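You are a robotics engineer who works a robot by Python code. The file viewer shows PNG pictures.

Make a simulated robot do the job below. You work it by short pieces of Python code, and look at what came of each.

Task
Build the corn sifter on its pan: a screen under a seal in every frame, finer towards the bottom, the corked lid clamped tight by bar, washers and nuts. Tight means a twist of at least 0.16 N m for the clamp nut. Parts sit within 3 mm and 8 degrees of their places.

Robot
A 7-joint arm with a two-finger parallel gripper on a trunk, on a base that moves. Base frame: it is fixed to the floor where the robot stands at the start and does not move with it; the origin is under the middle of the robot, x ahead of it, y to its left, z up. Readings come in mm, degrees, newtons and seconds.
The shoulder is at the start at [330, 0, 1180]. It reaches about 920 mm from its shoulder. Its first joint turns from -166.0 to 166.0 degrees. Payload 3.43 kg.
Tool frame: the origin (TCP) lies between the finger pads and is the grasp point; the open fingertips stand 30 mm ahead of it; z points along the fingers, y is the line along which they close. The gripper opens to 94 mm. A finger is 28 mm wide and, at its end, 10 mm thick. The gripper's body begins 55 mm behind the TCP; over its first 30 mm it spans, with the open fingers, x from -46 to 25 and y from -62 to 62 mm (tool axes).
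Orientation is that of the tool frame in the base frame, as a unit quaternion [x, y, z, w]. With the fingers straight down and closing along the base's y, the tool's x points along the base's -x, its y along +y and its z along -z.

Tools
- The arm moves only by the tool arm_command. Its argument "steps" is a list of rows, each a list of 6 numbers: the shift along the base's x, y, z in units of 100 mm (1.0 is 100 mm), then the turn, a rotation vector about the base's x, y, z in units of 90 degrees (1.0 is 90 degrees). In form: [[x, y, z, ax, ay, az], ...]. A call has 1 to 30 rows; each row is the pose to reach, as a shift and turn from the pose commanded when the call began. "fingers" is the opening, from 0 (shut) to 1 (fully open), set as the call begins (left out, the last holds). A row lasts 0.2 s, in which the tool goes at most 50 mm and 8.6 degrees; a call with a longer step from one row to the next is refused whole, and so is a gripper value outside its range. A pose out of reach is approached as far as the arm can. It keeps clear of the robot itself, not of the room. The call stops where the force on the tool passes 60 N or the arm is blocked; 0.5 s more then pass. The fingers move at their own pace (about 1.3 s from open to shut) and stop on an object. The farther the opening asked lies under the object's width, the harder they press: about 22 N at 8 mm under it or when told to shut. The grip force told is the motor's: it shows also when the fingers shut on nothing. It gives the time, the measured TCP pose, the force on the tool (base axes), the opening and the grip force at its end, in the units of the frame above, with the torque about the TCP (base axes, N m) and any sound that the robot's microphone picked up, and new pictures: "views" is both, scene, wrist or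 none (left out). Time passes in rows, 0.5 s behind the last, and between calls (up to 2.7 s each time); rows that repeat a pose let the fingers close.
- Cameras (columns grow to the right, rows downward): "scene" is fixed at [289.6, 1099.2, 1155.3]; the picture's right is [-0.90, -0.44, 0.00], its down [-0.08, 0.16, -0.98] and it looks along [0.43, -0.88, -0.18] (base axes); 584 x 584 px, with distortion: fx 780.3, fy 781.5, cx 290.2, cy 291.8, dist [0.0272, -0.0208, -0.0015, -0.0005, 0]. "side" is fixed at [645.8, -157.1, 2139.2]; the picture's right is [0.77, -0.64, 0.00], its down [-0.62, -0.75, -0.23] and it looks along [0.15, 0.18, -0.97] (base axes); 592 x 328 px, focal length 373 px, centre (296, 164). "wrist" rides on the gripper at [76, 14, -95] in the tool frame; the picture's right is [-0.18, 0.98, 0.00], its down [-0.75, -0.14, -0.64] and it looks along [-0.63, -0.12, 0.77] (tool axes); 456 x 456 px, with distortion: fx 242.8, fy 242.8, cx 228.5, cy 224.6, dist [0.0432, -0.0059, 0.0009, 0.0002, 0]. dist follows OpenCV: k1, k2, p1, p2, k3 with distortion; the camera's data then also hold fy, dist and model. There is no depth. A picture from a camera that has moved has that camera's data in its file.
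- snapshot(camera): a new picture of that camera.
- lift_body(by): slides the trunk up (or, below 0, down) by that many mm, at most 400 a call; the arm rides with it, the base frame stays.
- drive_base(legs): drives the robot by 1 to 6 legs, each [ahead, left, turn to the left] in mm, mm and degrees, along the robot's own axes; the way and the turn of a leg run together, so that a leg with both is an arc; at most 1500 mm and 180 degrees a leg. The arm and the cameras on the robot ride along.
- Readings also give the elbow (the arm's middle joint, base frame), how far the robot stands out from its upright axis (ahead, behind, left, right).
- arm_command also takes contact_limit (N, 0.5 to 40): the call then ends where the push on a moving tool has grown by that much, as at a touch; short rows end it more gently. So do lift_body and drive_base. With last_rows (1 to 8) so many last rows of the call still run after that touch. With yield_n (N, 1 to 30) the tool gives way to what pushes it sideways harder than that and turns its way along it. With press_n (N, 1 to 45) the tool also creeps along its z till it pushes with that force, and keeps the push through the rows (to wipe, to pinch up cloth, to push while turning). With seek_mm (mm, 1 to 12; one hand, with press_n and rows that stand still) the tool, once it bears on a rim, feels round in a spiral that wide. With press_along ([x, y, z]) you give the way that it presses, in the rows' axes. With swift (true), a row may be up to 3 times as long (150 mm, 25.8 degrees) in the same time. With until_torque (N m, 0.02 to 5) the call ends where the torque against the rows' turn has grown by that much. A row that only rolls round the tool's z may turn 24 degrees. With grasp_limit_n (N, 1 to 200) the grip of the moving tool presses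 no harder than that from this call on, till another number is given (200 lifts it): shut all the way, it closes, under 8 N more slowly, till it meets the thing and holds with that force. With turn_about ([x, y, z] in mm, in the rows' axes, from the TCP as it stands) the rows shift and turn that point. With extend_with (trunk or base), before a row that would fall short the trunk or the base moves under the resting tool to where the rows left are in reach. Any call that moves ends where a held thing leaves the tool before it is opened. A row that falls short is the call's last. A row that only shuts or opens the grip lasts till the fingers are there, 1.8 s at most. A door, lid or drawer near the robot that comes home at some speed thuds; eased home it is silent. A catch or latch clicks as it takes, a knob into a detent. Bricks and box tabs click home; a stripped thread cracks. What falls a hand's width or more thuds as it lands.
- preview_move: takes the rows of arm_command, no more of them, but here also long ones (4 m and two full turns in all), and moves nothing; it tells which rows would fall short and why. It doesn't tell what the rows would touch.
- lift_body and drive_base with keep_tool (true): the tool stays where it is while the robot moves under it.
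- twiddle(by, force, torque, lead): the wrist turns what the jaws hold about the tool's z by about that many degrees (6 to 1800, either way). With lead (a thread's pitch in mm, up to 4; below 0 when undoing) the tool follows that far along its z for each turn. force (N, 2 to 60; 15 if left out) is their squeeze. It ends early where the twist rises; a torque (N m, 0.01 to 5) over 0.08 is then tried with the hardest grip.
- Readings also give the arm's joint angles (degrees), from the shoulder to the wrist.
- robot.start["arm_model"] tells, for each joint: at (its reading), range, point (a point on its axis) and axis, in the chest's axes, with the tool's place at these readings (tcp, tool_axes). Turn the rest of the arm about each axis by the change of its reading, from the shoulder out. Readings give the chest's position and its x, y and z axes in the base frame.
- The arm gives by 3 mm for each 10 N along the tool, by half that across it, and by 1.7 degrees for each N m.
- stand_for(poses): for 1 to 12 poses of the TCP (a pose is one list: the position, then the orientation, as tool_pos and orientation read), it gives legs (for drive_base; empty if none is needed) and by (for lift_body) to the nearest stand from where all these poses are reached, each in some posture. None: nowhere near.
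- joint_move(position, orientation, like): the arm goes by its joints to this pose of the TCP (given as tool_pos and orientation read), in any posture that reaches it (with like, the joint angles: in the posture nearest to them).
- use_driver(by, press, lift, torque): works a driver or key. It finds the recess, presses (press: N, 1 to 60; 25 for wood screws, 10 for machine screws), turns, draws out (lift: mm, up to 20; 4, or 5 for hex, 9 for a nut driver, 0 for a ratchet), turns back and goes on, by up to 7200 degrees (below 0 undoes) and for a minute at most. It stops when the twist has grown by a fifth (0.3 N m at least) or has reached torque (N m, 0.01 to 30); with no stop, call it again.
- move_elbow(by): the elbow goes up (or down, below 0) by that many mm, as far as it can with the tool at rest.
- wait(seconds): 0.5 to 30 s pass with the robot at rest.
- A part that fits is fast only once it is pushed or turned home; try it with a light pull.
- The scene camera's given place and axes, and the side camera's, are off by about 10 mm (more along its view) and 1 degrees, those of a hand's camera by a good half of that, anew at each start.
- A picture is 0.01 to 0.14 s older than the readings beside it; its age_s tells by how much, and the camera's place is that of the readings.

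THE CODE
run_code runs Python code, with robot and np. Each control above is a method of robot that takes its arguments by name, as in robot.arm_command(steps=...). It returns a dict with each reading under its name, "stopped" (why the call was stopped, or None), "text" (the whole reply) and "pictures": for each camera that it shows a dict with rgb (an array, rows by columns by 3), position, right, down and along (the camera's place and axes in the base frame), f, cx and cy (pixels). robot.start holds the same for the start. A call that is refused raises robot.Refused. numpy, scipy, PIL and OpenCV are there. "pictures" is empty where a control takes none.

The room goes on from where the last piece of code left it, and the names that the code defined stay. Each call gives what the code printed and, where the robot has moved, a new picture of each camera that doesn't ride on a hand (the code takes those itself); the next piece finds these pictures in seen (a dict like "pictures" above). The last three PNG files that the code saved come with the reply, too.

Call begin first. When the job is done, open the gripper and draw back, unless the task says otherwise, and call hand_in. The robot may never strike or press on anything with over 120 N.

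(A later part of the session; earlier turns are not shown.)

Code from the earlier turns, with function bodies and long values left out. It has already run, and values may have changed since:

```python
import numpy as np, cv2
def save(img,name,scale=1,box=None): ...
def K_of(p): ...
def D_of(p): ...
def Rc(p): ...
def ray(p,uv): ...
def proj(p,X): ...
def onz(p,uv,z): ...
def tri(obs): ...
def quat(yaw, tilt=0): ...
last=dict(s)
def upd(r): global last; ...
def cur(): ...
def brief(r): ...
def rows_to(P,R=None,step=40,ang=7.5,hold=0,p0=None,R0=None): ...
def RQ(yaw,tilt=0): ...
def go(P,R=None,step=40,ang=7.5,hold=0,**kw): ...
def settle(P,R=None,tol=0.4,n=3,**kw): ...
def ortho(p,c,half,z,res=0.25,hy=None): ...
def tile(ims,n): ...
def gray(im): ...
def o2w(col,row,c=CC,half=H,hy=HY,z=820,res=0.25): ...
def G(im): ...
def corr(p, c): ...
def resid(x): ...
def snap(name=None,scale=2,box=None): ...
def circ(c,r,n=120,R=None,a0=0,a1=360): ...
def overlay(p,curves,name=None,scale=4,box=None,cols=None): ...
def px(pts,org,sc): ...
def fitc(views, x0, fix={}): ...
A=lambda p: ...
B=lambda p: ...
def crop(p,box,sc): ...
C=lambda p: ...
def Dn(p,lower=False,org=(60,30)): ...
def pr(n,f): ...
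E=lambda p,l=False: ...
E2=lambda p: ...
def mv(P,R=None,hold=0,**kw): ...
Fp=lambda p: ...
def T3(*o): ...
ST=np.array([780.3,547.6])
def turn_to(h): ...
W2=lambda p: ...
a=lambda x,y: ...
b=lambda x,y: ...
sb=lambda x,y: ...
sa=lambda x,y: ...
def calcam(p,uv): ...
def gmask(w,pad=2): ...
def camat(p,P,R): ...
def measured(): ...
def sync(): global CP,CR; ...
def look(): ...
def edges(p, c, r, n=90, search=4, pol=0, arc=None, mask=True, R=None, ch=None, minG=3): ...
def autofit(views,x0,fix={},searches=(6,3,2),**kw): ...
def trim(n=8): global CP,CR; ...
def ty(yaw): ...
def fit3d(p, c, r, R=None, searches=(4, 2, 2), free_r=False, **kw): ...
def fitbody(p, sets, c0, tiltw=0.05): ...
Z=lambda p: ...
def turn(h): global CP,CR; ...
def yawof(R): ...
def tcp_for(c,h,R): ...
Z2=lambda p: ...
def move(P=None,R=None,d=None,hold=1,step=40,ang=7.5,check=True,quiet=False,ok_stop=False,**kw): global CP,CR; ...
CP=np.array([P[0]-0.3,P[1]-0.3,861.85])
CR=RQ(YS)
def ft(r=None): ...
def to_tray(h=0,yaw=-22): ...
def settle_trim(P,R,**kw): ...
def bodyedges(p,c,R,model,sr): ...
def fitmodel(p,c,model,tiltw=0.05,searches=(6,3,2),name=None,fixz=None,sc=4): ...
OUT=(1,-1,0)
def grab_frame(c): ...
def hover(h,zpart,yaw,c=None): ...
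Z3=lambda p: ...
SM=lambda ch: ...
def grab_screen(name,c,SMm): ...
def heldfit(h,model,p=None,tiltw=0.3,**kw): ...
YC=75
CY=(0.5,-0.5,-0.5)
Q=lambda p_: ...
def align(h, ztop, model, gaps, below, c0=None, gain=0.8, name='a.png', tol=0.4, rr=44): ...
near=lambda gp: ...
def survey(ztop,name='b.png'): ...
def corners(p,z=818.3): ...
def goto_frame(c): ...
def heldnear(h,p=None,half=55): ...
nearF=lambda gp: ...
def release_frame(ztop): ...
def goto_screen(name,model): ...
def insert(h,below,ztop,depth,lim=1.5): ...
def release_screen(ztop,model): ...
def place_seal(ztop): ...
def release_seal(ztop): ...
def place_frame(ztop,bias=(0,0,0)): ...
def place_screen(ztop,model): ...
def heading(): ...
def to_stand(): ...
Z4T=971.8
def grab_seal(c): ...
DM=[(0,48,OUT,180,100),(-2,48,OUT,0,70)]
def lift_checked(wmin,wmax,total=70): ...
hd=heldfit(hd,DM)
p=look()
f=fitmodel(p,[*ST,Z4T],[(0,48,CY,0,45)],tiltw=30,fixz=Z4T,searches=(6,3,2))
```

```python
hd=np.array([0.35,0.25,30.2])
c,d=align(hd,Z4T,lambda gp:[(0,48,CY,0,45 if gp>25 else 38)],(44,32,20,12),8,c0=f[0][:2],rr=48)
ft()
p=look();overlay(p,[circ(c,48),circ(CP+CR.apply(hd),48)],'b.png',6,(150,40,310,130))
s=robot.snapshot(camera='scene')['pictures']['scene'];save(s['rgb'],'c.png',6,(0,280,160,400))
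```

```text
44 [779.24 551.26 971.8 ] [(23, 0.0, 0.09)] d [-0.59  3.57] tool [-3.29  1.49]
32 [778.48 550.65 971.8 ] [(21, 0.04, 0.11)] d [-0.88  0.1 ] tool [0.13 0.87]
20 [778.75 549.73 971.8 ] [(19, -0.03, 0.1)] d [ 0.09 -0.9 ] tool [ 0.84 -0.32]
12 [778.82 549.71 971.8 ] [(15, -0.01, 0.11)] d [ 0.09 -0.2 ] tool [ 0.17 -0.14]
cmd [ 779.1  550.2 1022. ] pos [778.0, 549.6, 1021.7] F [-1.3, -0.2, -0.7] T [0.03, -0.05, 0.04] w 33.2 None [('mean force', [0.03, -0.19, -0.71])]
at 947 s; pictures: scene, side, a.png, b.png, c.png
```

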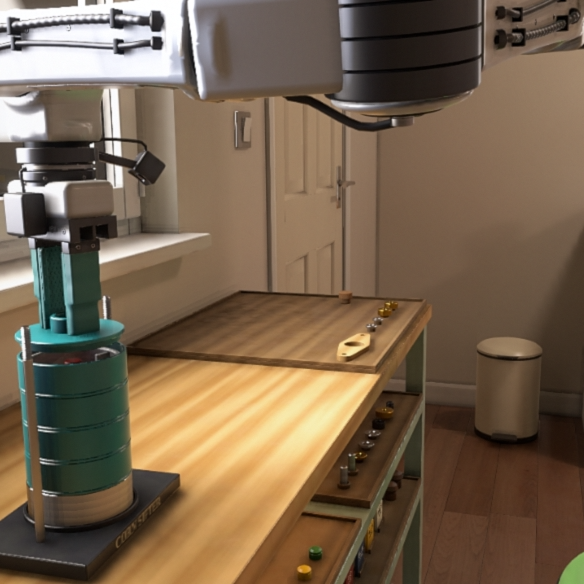

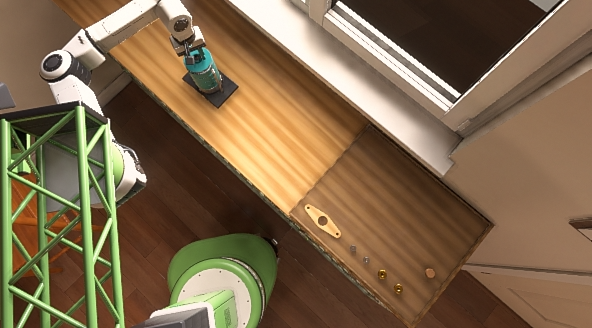

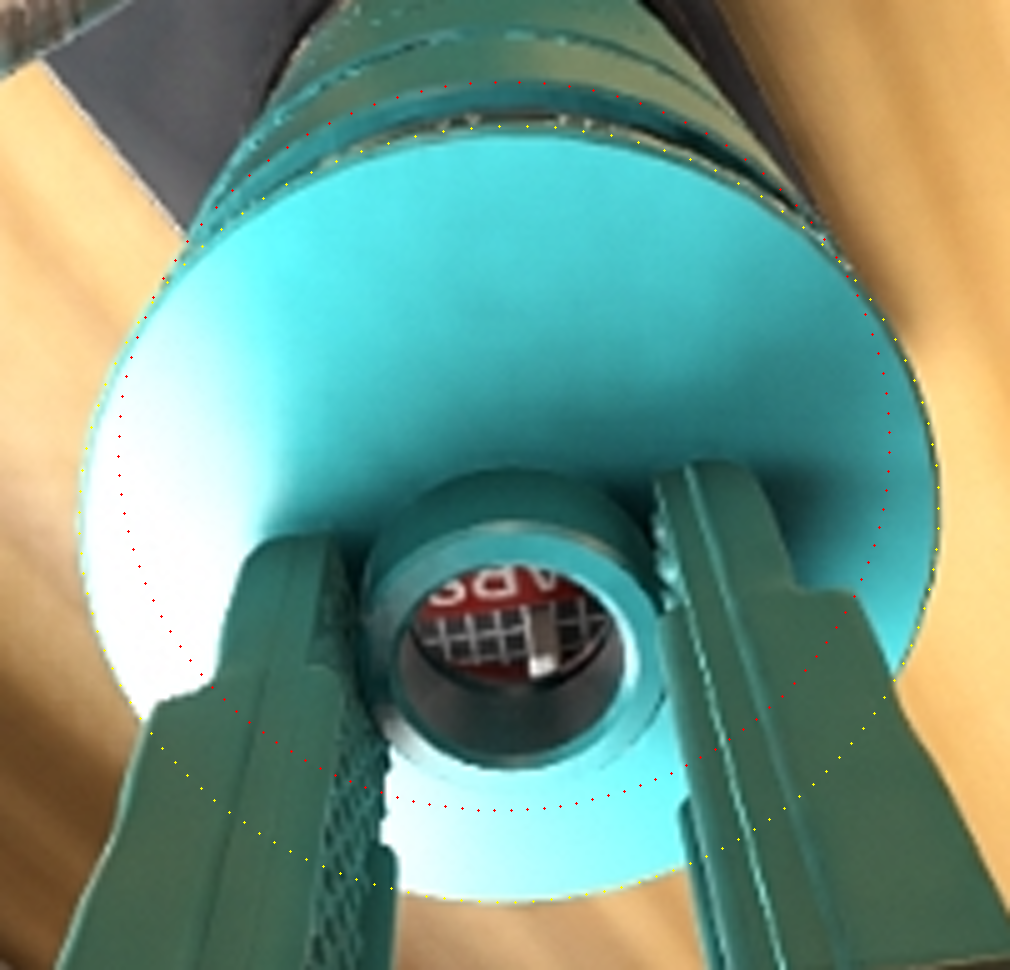

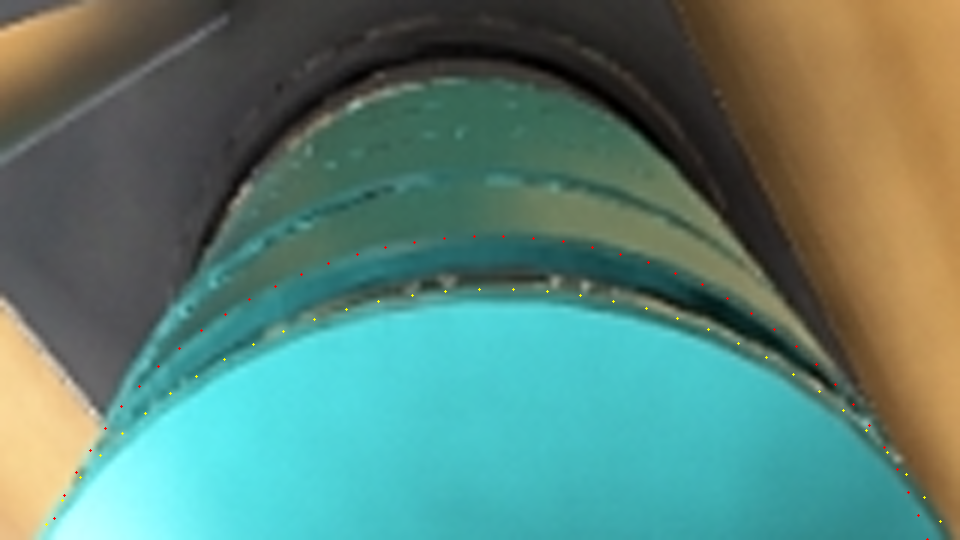

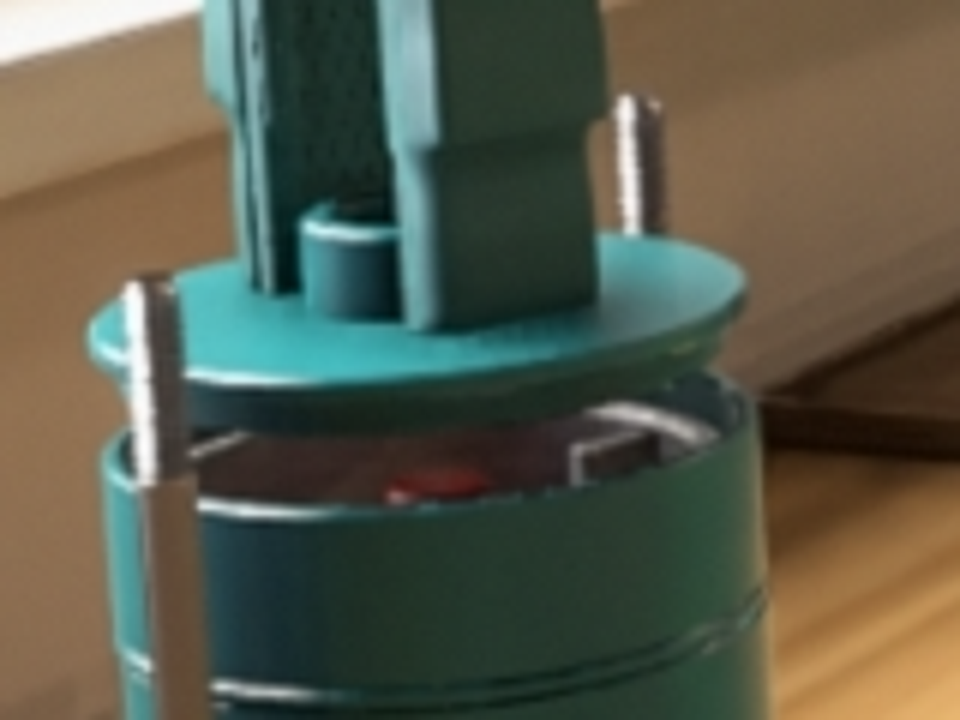

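```python
r=move([CP[0],CP[1],1011],hold=2,step=1.5,contact_limit=1.5,ok_stop=True,check=False);ft()
if not r['stopped']:
    r=move([CP[0],CP[1],1001],hold=1,step=1,contact_limit=2.5,ok_stop=True,check=False);ft()
print('disc top',CP[2]-hd[2],'over rim',CP[2]-hd[2]-Z4T)
p=look();overlay(p,[circ(c,48),circ(CP+CR.apply(hd),48)],'b.png',4,(100,40,360,280))
s=robot.snapshot(camera='scene')['pictures']['scene'];save(s['rgb'],'c.png',6,(0,280,160,400))
```

```text
cmd [ 779.1  550.2 1011. ] pos [777.7, 547.1, 1010.5] F [-0.3, -0.8, -0.2] T [0.02, 0.0, 0.0] w 33.2 None [('mean force', [-0.12, 0.22, -0.46])]
cmd [ 779.1  550.2 1005.3] pos [778.6, 549.9, 1005.7] F [-0.5, -0.4, -0.4] T [0.01, -0.01, 0.01] w 33.2 stopped in row 8: the force on the tool  [('stopped in row 8', "the force on the tool changed by as much as was asked; the commanded pose now lies on the row's line, as far along as the tool got")]
disc top 975.0942100298628 over rim 3.2942100298628247
at 952 s; pictures: scene, side, b.png, c.png
```

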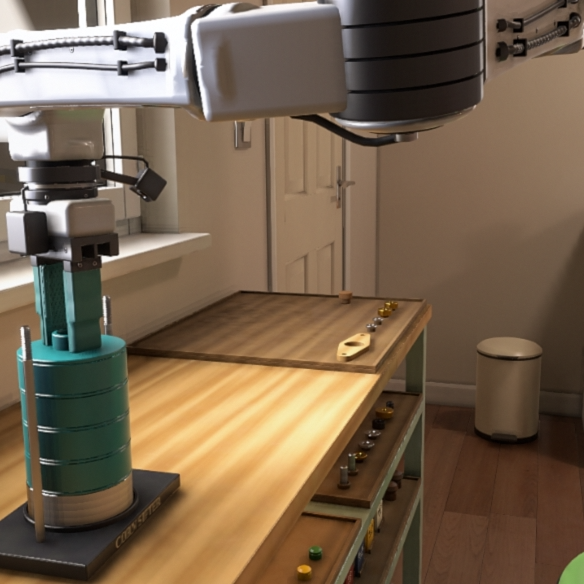

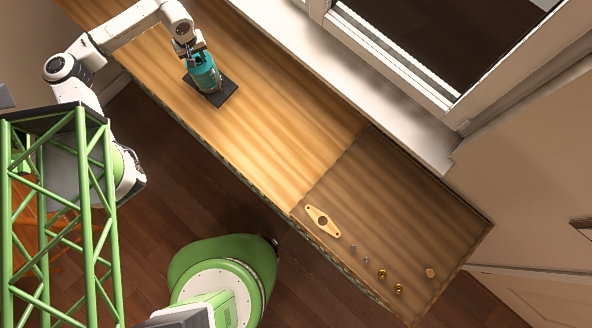

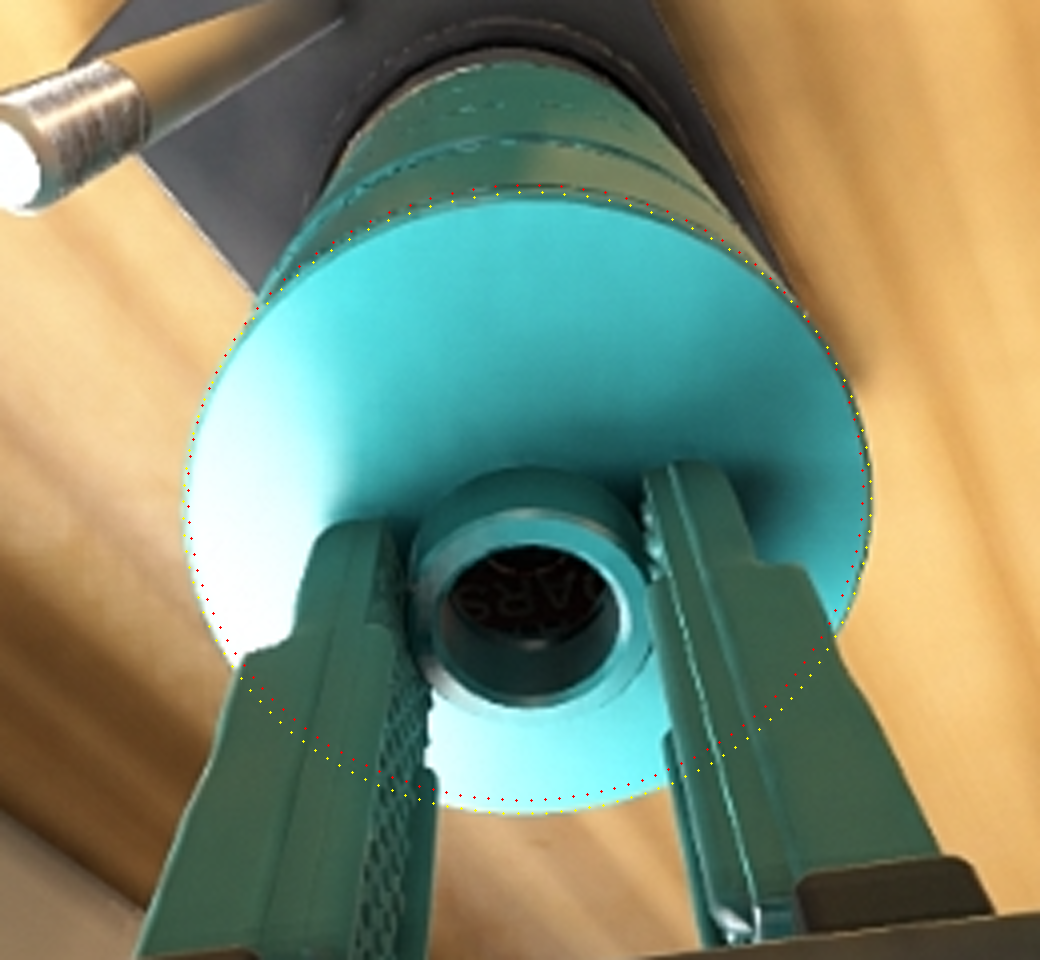

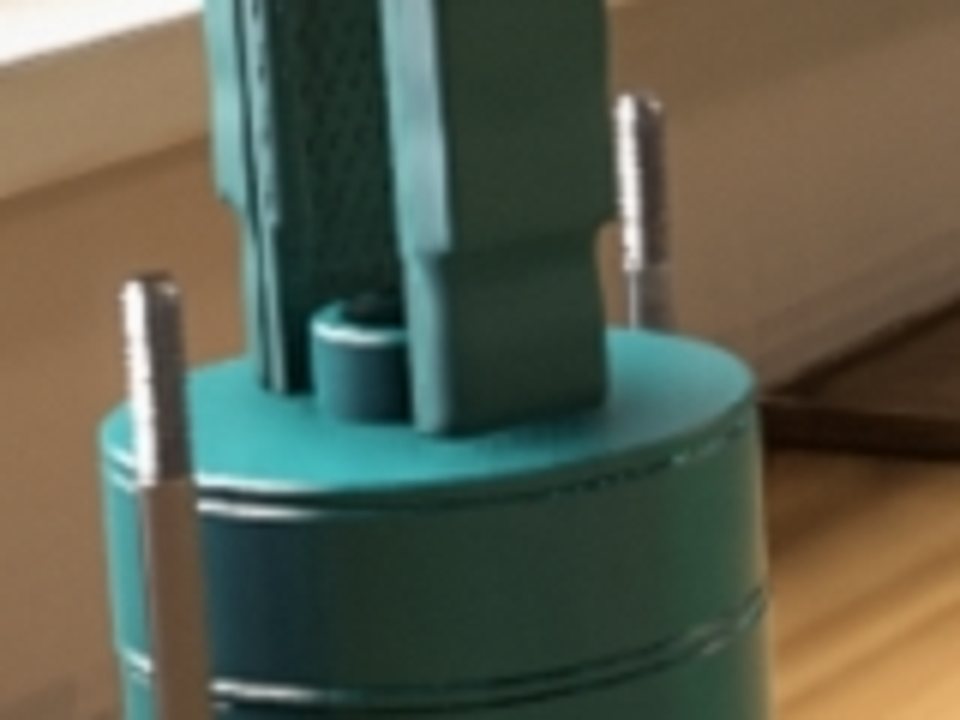

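```python
p=look()
t=autofit([p],[791.8,480.5,1010.3,3.6],{2:1010.3},searches=(8,4,2),n=40,mask=False);print(t)
overlay(p,[circ(t[0][:3],t[0][3],24),circ([*t[0][:2],980],4,24)],'a.png',8,(70,30,200,120))
lc=CP+CR.apply(hd);print('lid',lc,'lid-R',lc[:2]-t[0][:2],'nominal',np.array([780.2,547.55])-[791.8,480.5])
```

```text
(array([ 792.44844496,  481.08110876, 1010.3       ,    3.04887966]), np.float64(0.05971927042307308), 40)
lid [778.73109957 549.90985487 975.09421003] lid-R [-13.71734539  68.82874611] nominal [-11.6   67.05]
at 952 s; pictures: a.png
```

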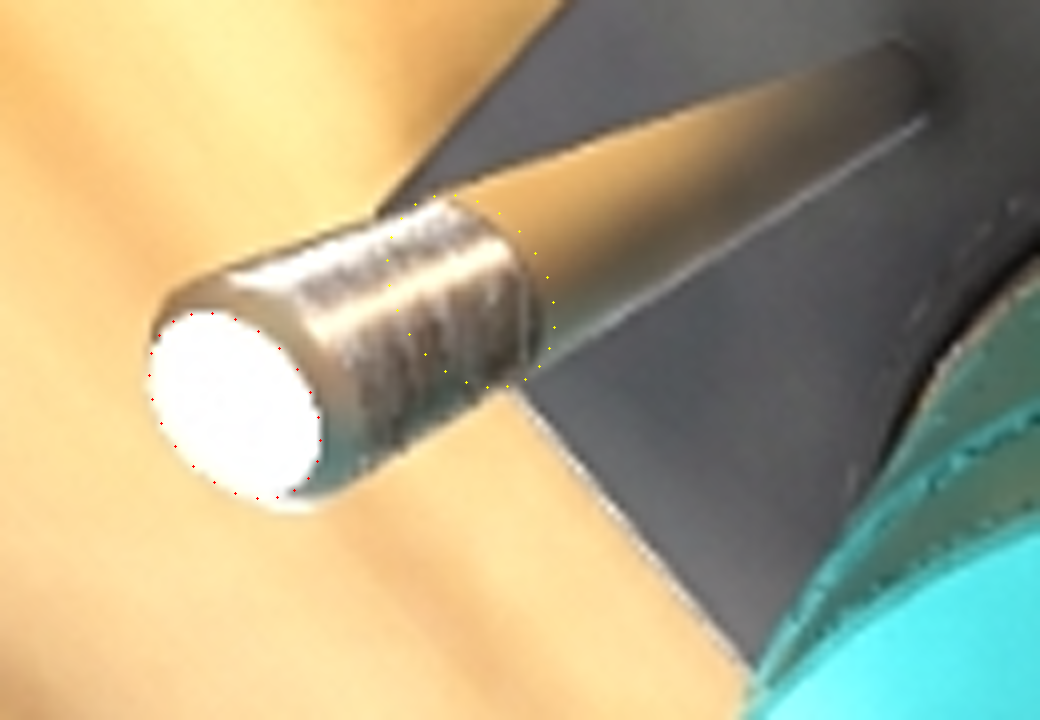

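```python
def lidoff():
    p=look()
    t=autofit([p],[792.4,481.1,1010.3,3.05],{2:1010.3},searches=(8,4,2),n=40,mask=False)
    lc=CP+CR.apply(hd);o=lc[:2]-t[0][:2]-np.array([-11.6,67.05]);print('off',o.round(2),t[0].round(2),round(t[1],2));return o
move(d=(0.7,-0.9,0),hold=3);ft();lidoff()
move(d=(0.6,-0.8,0),hold=3);ft();lidoff()
```

```text
cmd [ 779.8  549.3 1005.3] pos [779.0, 549.4, 1005.4] F [0.1, 1.0, 0.5] T [0.12, -0.02, 0.05] w 33.2 None [('mean force', [0.09, 0.21, -1.14])]
off [-1.6   1.32] [ 792.63  480.64 1010.3     3.05] 0.06
cmd [ 780.4  548.5 1005.3] pos [780.2, 548.0, 1006.1] F [-1.2, 0.7, 0.3] T [0.06, -0.01, 0.02] w 33.2 None [('mean force', [-0.91, 0.91, 1.06])]
off [-0.79 -0.21] [ 792.42  481.37 1010.3     3.07] 0.06
at 954 s; pictures: scene, side
```

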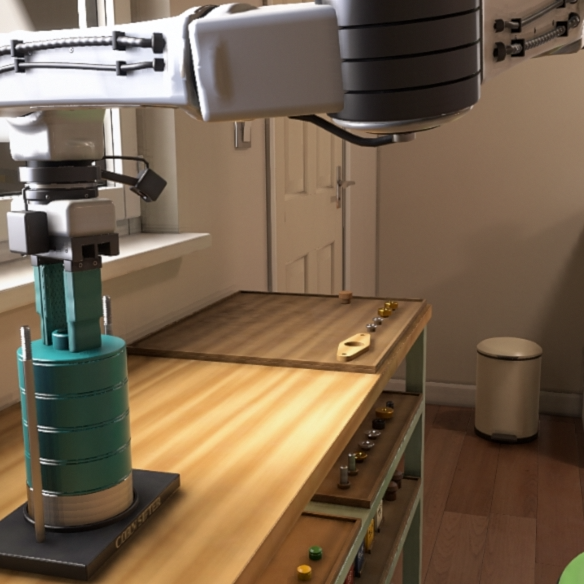

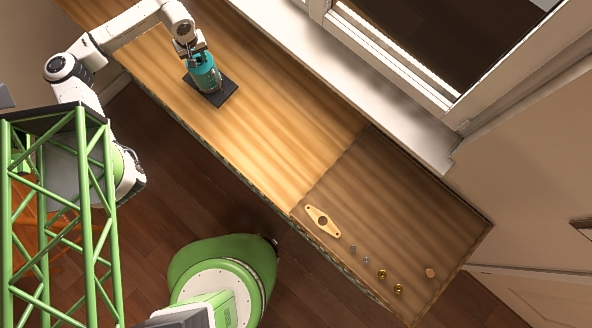

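```python
move(fingers=0.55,hold=5);ft()
move(d=(0,0,55),step=10,hold=2,contact_limit=4)
ZL=975.1
SV=[]
move(fingers=1,hold=4)
SV.append(look())
for yaw,dx in ((40,5),(9.8,12),(-25,5),(-65,0)):
    move([ST[0]+dx,ST[1],1062],RQ(yaw),hold=3)
    SV.append(look())
save(SV[2]['rgb'],'a.png',2);save(SV[4]['rgb'],'b.png',2)
```

```text
cmd [ 780.4  548.5 1005.3] pos [779.0, 548.0, 1005.5] F [2.0, 0.0, 2.0] T [0.02, -0.04, 0.01] w 51.3 None [('mean force', [0.09, 0.31, 1.15])]
at 968 s; pictures: scene, side, a.png, b.png
```

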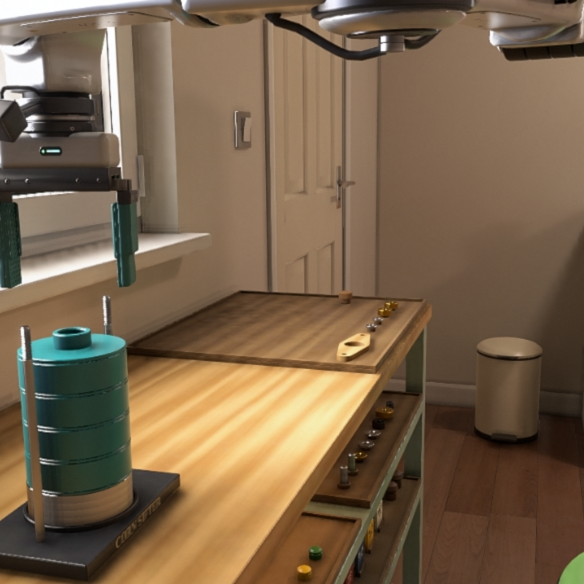

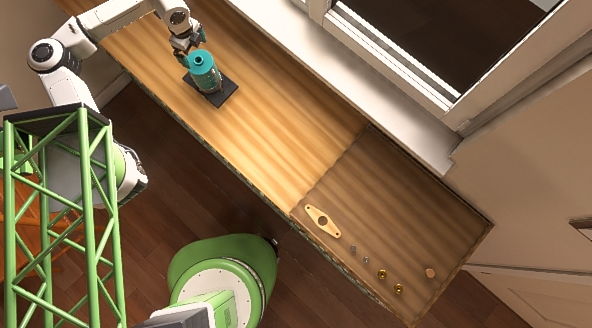

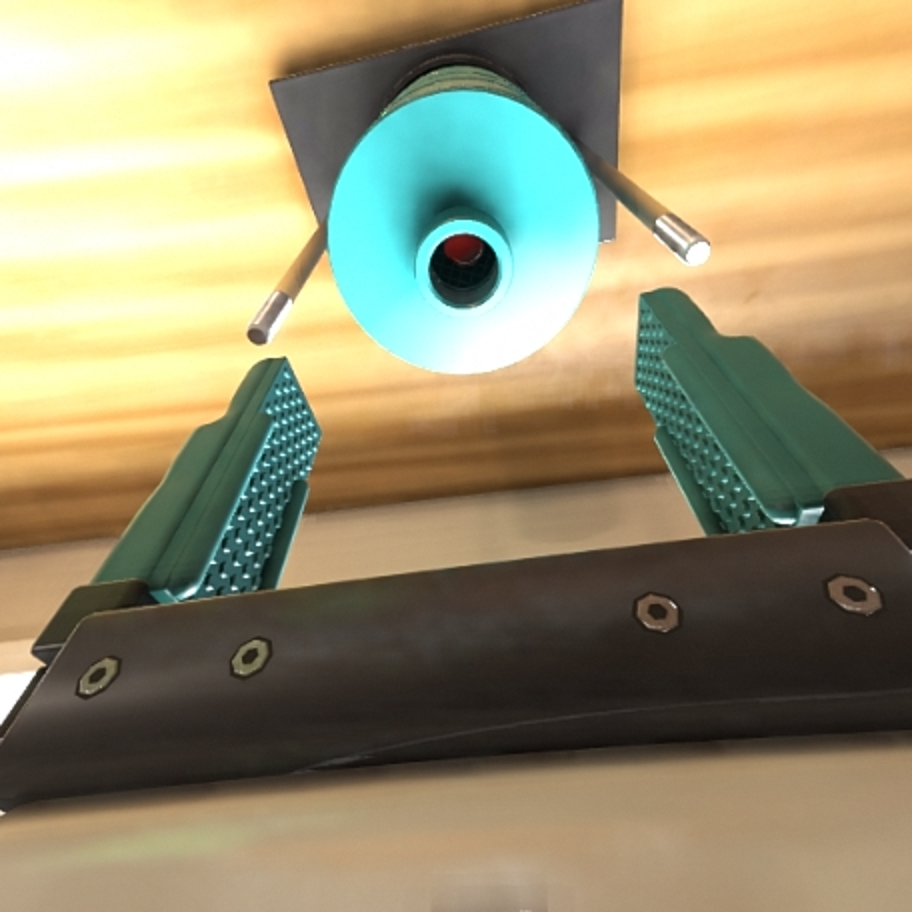

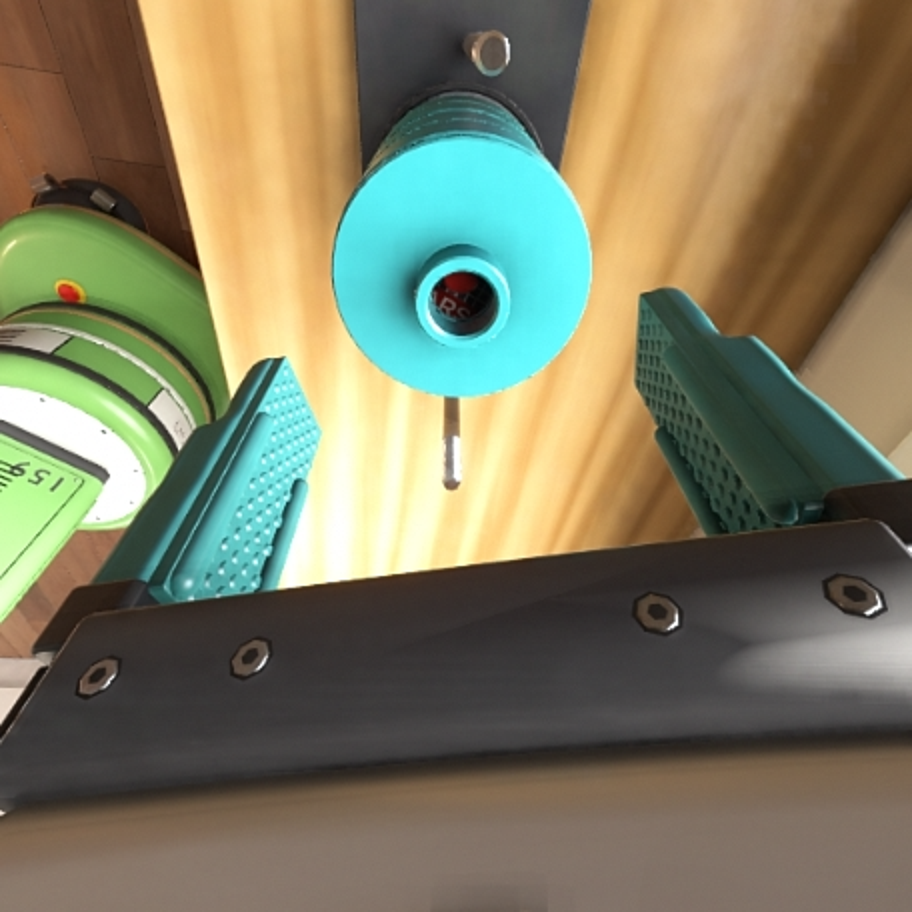

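```python
RL=np.array([768.6,614.6]);RR=np.array([791.8,480.5])
ims=[]
for p in SV:
    try:
        tips=[autofit([p],[*t,1010.3,3.3],{2:1010.3},searches=(6,3,2),n=40,mask=False) for t in (RL,RR)]
        dsk=autofit([p],[*ST,ZL-0.5,48],{3:48},searches=(5,2,2),ch=OUT,mask=False)
        hole=autofit([p],[*ST,ZL+14,12],{2:ZL+14},searches=(5,2,2),n=60,mask=False)
        m=(tips[0][0][:2]+tips[1][0][:2])/2;u=tips[0][0][:2]-tips[1][0][:2];L=np.linalg.norm(u);u/=L;v=np.array([u[1],-u[0]])
        print([ (t[0].round(1),round(t[1],2)) for t in tips],round(L,1));print('   disc',dsk[0].round(1),round(dsk[1],2),'hole',hole[0].round(1),round(hole[1],2),' along/across disc',np.round([(dsk[0][:2]-m)@u,(dsk[0][:2]-m)@v],2),'hole',np.round([(hole[0][:2]-m)@u,(hole[0][:2]-m)@v],2))
        if p is SV[2] or p is SV[4]: overlay(p,[circ(t[0][:3],t[0][3],16) for t in tips]+[circ(dsk[0][:3],48),circ(hole[0][:3],hole[0][3],30)],'a.png' if p is SV[2] else 'b.png',4)
    except Exception as e: print('fail',e)
```

```text
[(array([ 767.5,  613.3, 1010.3,    3.4]), np.float64(0.37)), (array([ 791.9,  481.5, 1010.3,    2.9]), np.float64(0.13))] 134.0
   disc [779.7 548.5 973.8  48. ] 0.11 hole [779.8 547.9 989.1  12.3] 0.32  along/across disc [1.07 0.15] hole [0.5  0.15]
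[(array([ 768.2,  610.3, 1010.3,    3.8]), np.float64(0.55)), (array([ 791.7,  481.3, 1010.3,    2.4]), np.float64(0.34))] 131.1
   disc [780.2 548.7 974.7  48. ] 0.11 hole [780.1 548.5 989.1  12.3] 0.31  along/across disc [2.82 0.79] hole [2.64 0.67]
[(array([ 769.1,  615.8, 1010.3,    3.2]), np.float64(0.1)), (array([ 792.3,  482.2, 1010.3,    2.9]), np.float64(0.19))] 135.6
   disc [780.4 549.1 975.   48. ] 0.16 hole [780.7 548.8 989.1  12.4] 0.29  along/across disc [ 0.09 -0.26] hole [-0.16 -0.09]
[(array([ 768.9,  615.1, 1010.3,    3.1]), np.float64(0.06)), (array([ 792.3,  481.7, 1010.3,    3.1]), np.float64(0.22))] 135.5
   disc [780.6 547.9 974.1  48. ] 0.22 hole [780.7 548.1 989.1  12.4] 0.29  along/across disc [-0.45 -0.11] hole [-0.25  0.08]
[(array([ 769.3,  615.6, 1010.3,    4.1]), np.float64(0.18)), (array([ 793.4,  481.7, 1010.3,    3.1]), np.float64(0.22))] 136.0
   disc [781.  547.9 974.5  48. ] 0.13 hole [781.4 548.3 989.1  12.3] 0.3  along/across disc [-0.67 -0.47] hole [-0.36  0.03]
at 968 s; pictures: a.png, b.png
```

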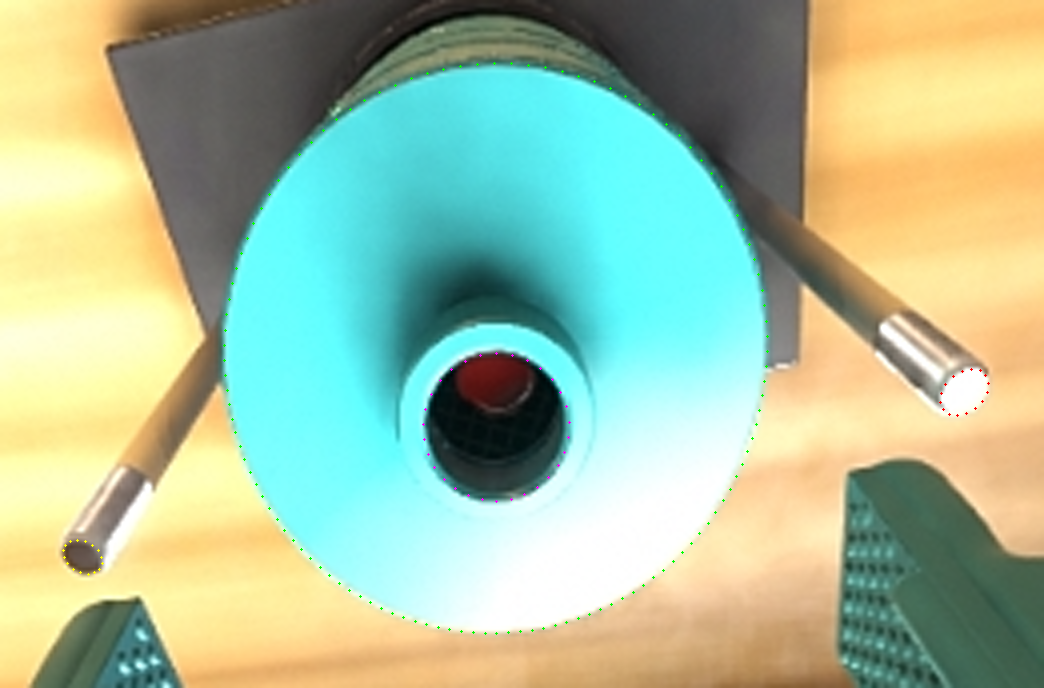

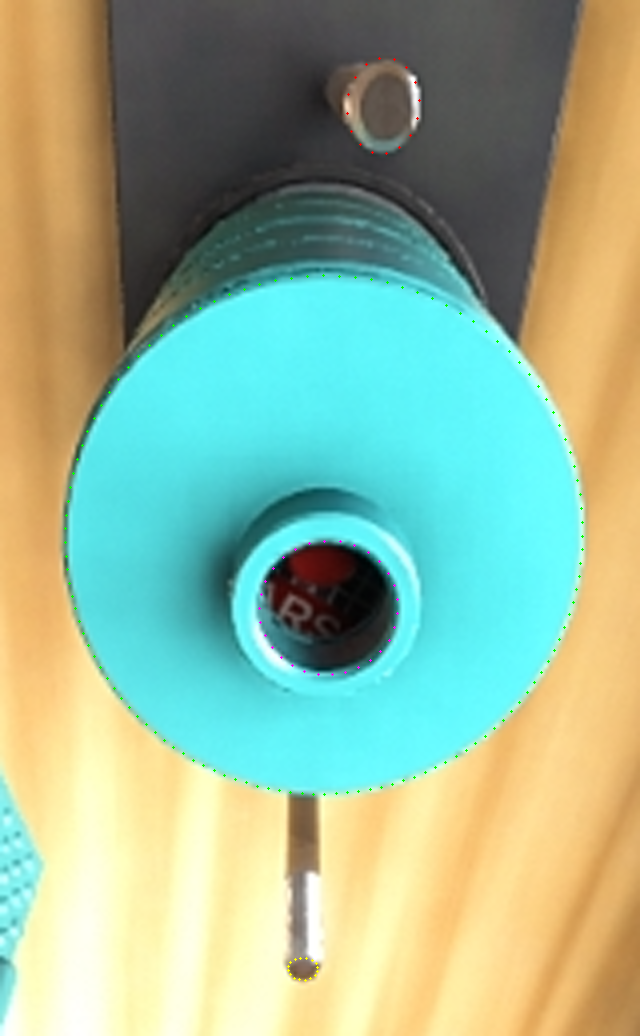

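```python
to_tray(-12,8)
CK=np.array([928.4,-502.6,833.])
move([CK[0]+5,CK[1],930],RQ(8),fingers=0.7,hold=3)
p1=look();save(p1['rgb'],'a.png',2)
move([CK[0]+10,CK[1],885],hold=3)
p2=look();save(p2['rgb'],'b.png',2);brief(last)
```

```text
pos [938.4, -501.6, 886.9] q [-0.07, 0.998, -0.001, 0.0] F [-0.6, -0.7, -0.7] T [0.01, -0.01, -0.06] w 65.9 0.1 stop None J [-7.3, 66.3, 90.2, 73.8, -67.2, -83.3, -87.4] elb [908.6, -175.2, 1143.3] {}
at 978 s; pictures: scene, side, a.png, b.png
```

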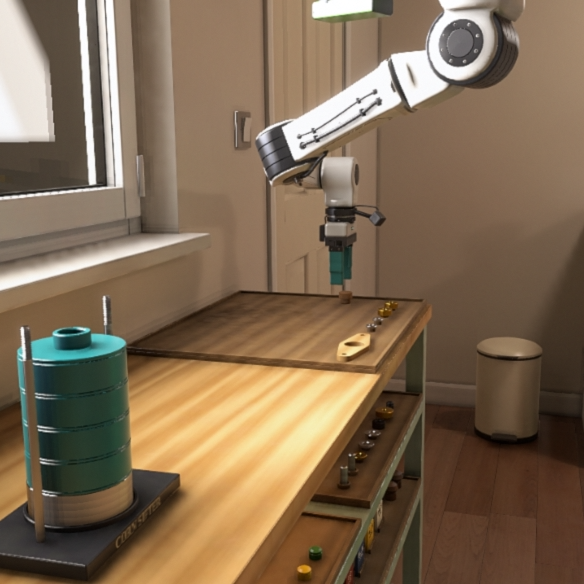

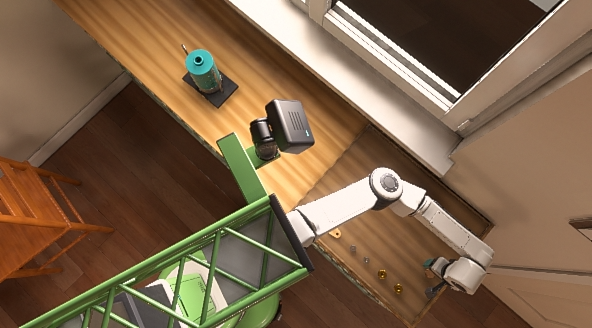

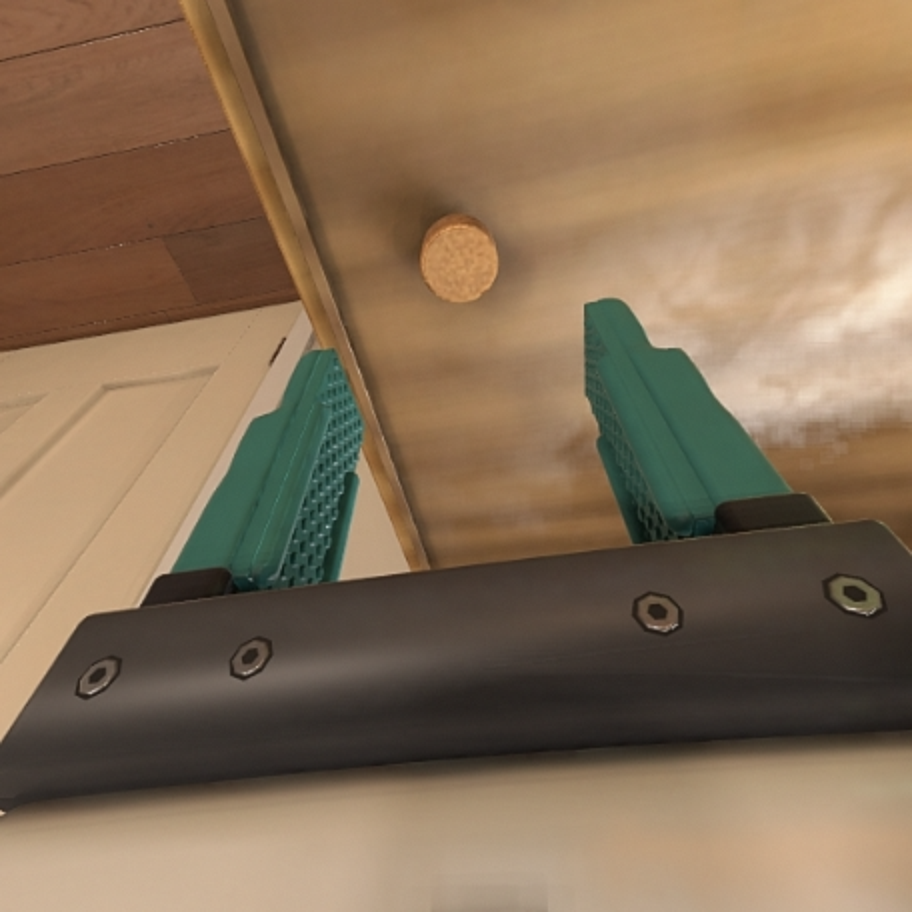

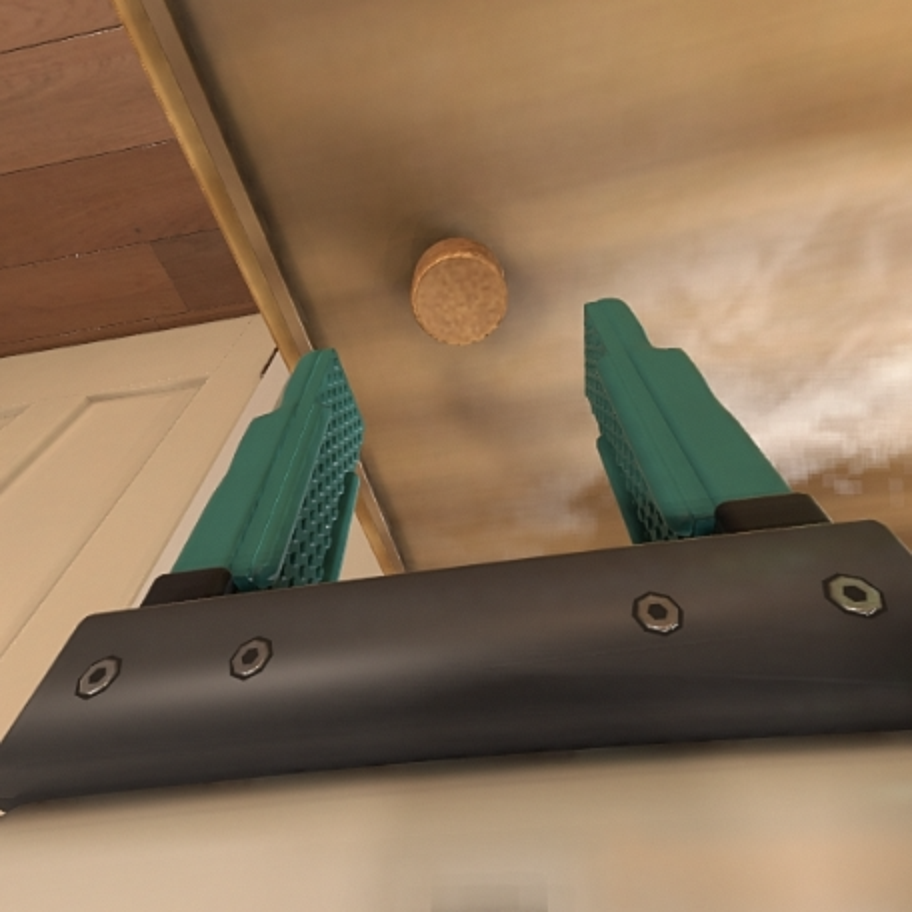

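```python
move([CK[0]-70,CK[1]-10,875],hold=3)
p3=look();save(p3['rgb'],'a.png',8,(180,190,280,290))
fc=autofit([p1,p2,p3],[*CK,15],searches=(5,3,2),n=60);print(fc)
overlay(p2,[circ(fc[0][:3],fc[0][3],40)],'b.png',8,(180,100,280,200))
save(seen['scene']['rgb'],'c.png',12,(320,275,400,345))
```

```text
(array([ 927.27668206, -502.55152055,  833.21166324,   14.43721389]), np.float64(0.35565444103642385), 176)
at 979 s; pictures: scene, side, a.png, b.png, c.png
```

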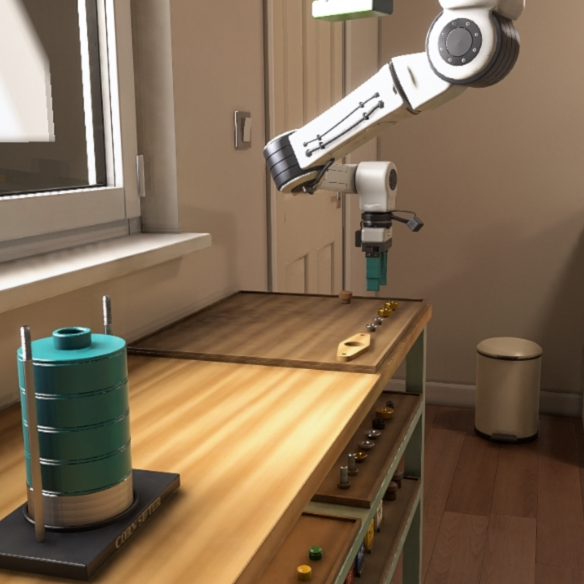

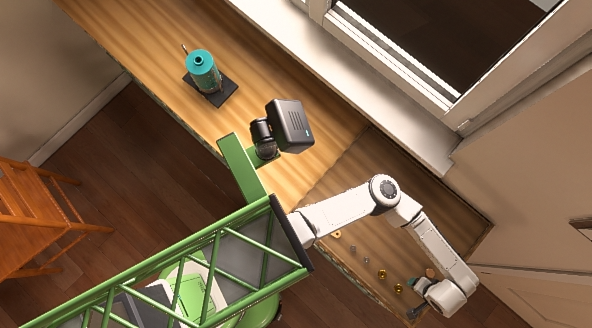

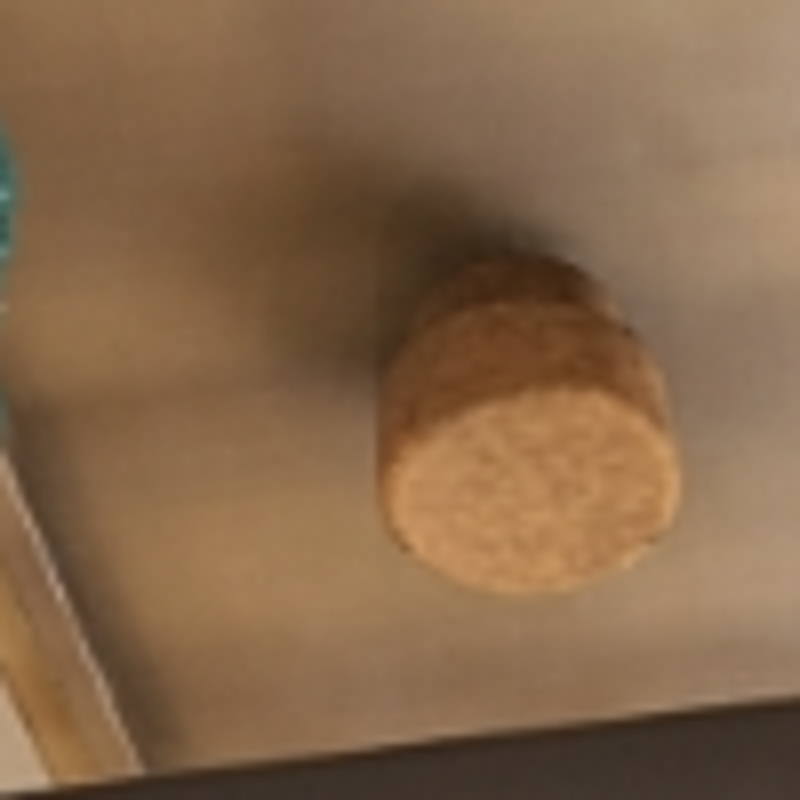

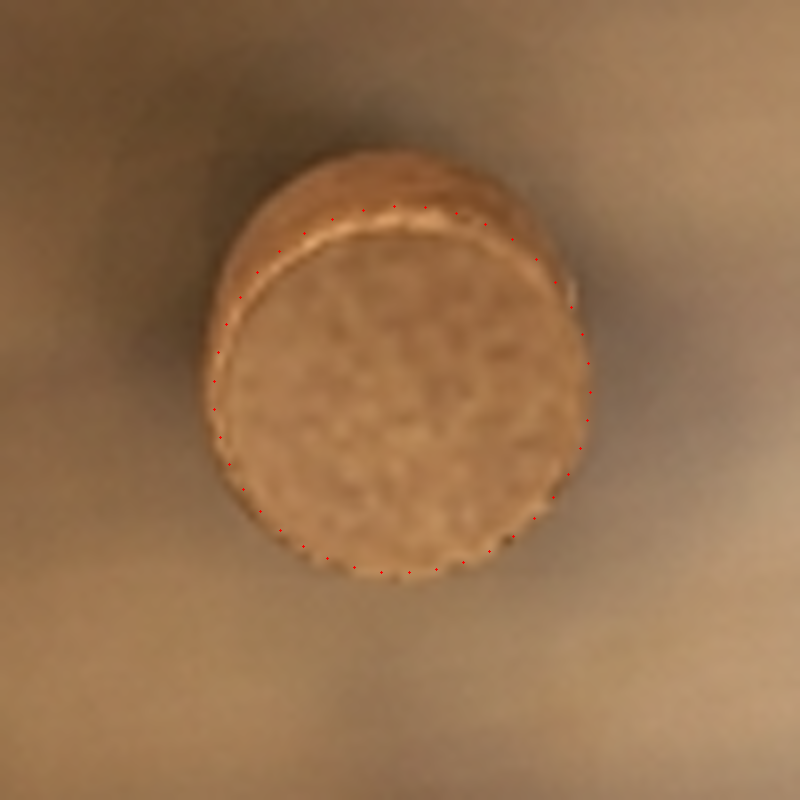

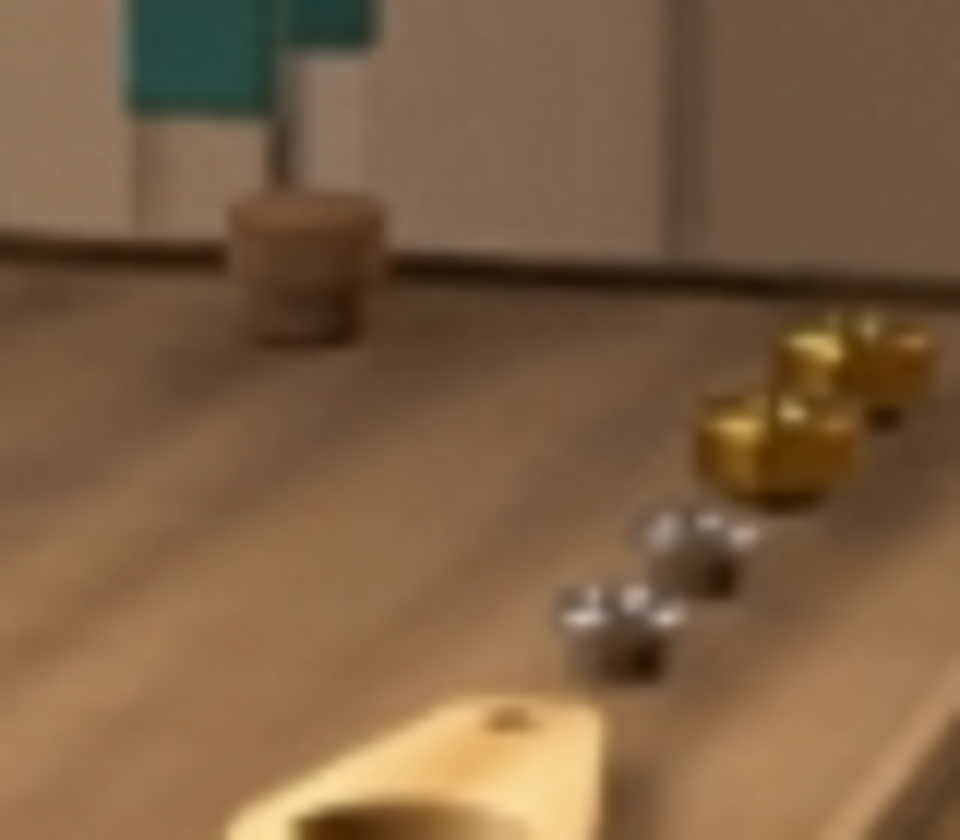

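```python
CK=fc[0][:3].copy()
overlay(p3,[circ(CK,14.5,40),circ(CK-[0,0,13],15,40),circ([CK[0],CK[1],808],11.3,40)],'a.png',10,(210,205,280,275))
```

```text
at 979 s; pictures: a.png
```

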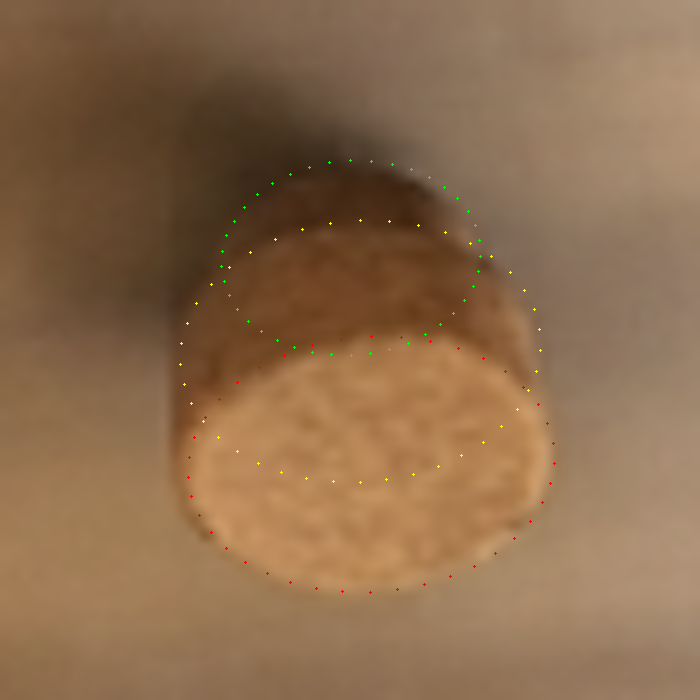

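```python
move([CK[0],CK[1],890],fingers=0.5,hold=2)
print(settle_trim([CK[0],CK[1],852],RQ(8)));ft()
p=look();f=autofit([p],[*CK,14.4],{2:CK[2]},searches=(4,2,2),n=60);print(f,CR.inv().apply(f[0][:3]-CP))
overlay(p,[circ(f[0][:3],f[0][3],40),circ([CP[0],CP[1],CK[2]],14.4,20)],'a.png',6,(160,120,310,250))
```

```text
[ 0.15  0.78  0.8  -0.06 -0.   -0.  ]
cmd [ 927.3 -502.6  852. ] pos [926.5, -501.5, 852.4] F [0.4, 0.1, 0.0] T [-0.01, -0.04, 0.01] w 47.1 None [('mean force', [0.08, -0.12, 0.01])]
(array([ 928.61208729, -501.26297169,  833.21166324,   14.3233976 ]), np.float64(0.3901312927096255), 58) [-1.5017405   1.0901563  18.78833676]
at 983 s; pictures: scene, side, a.png
```

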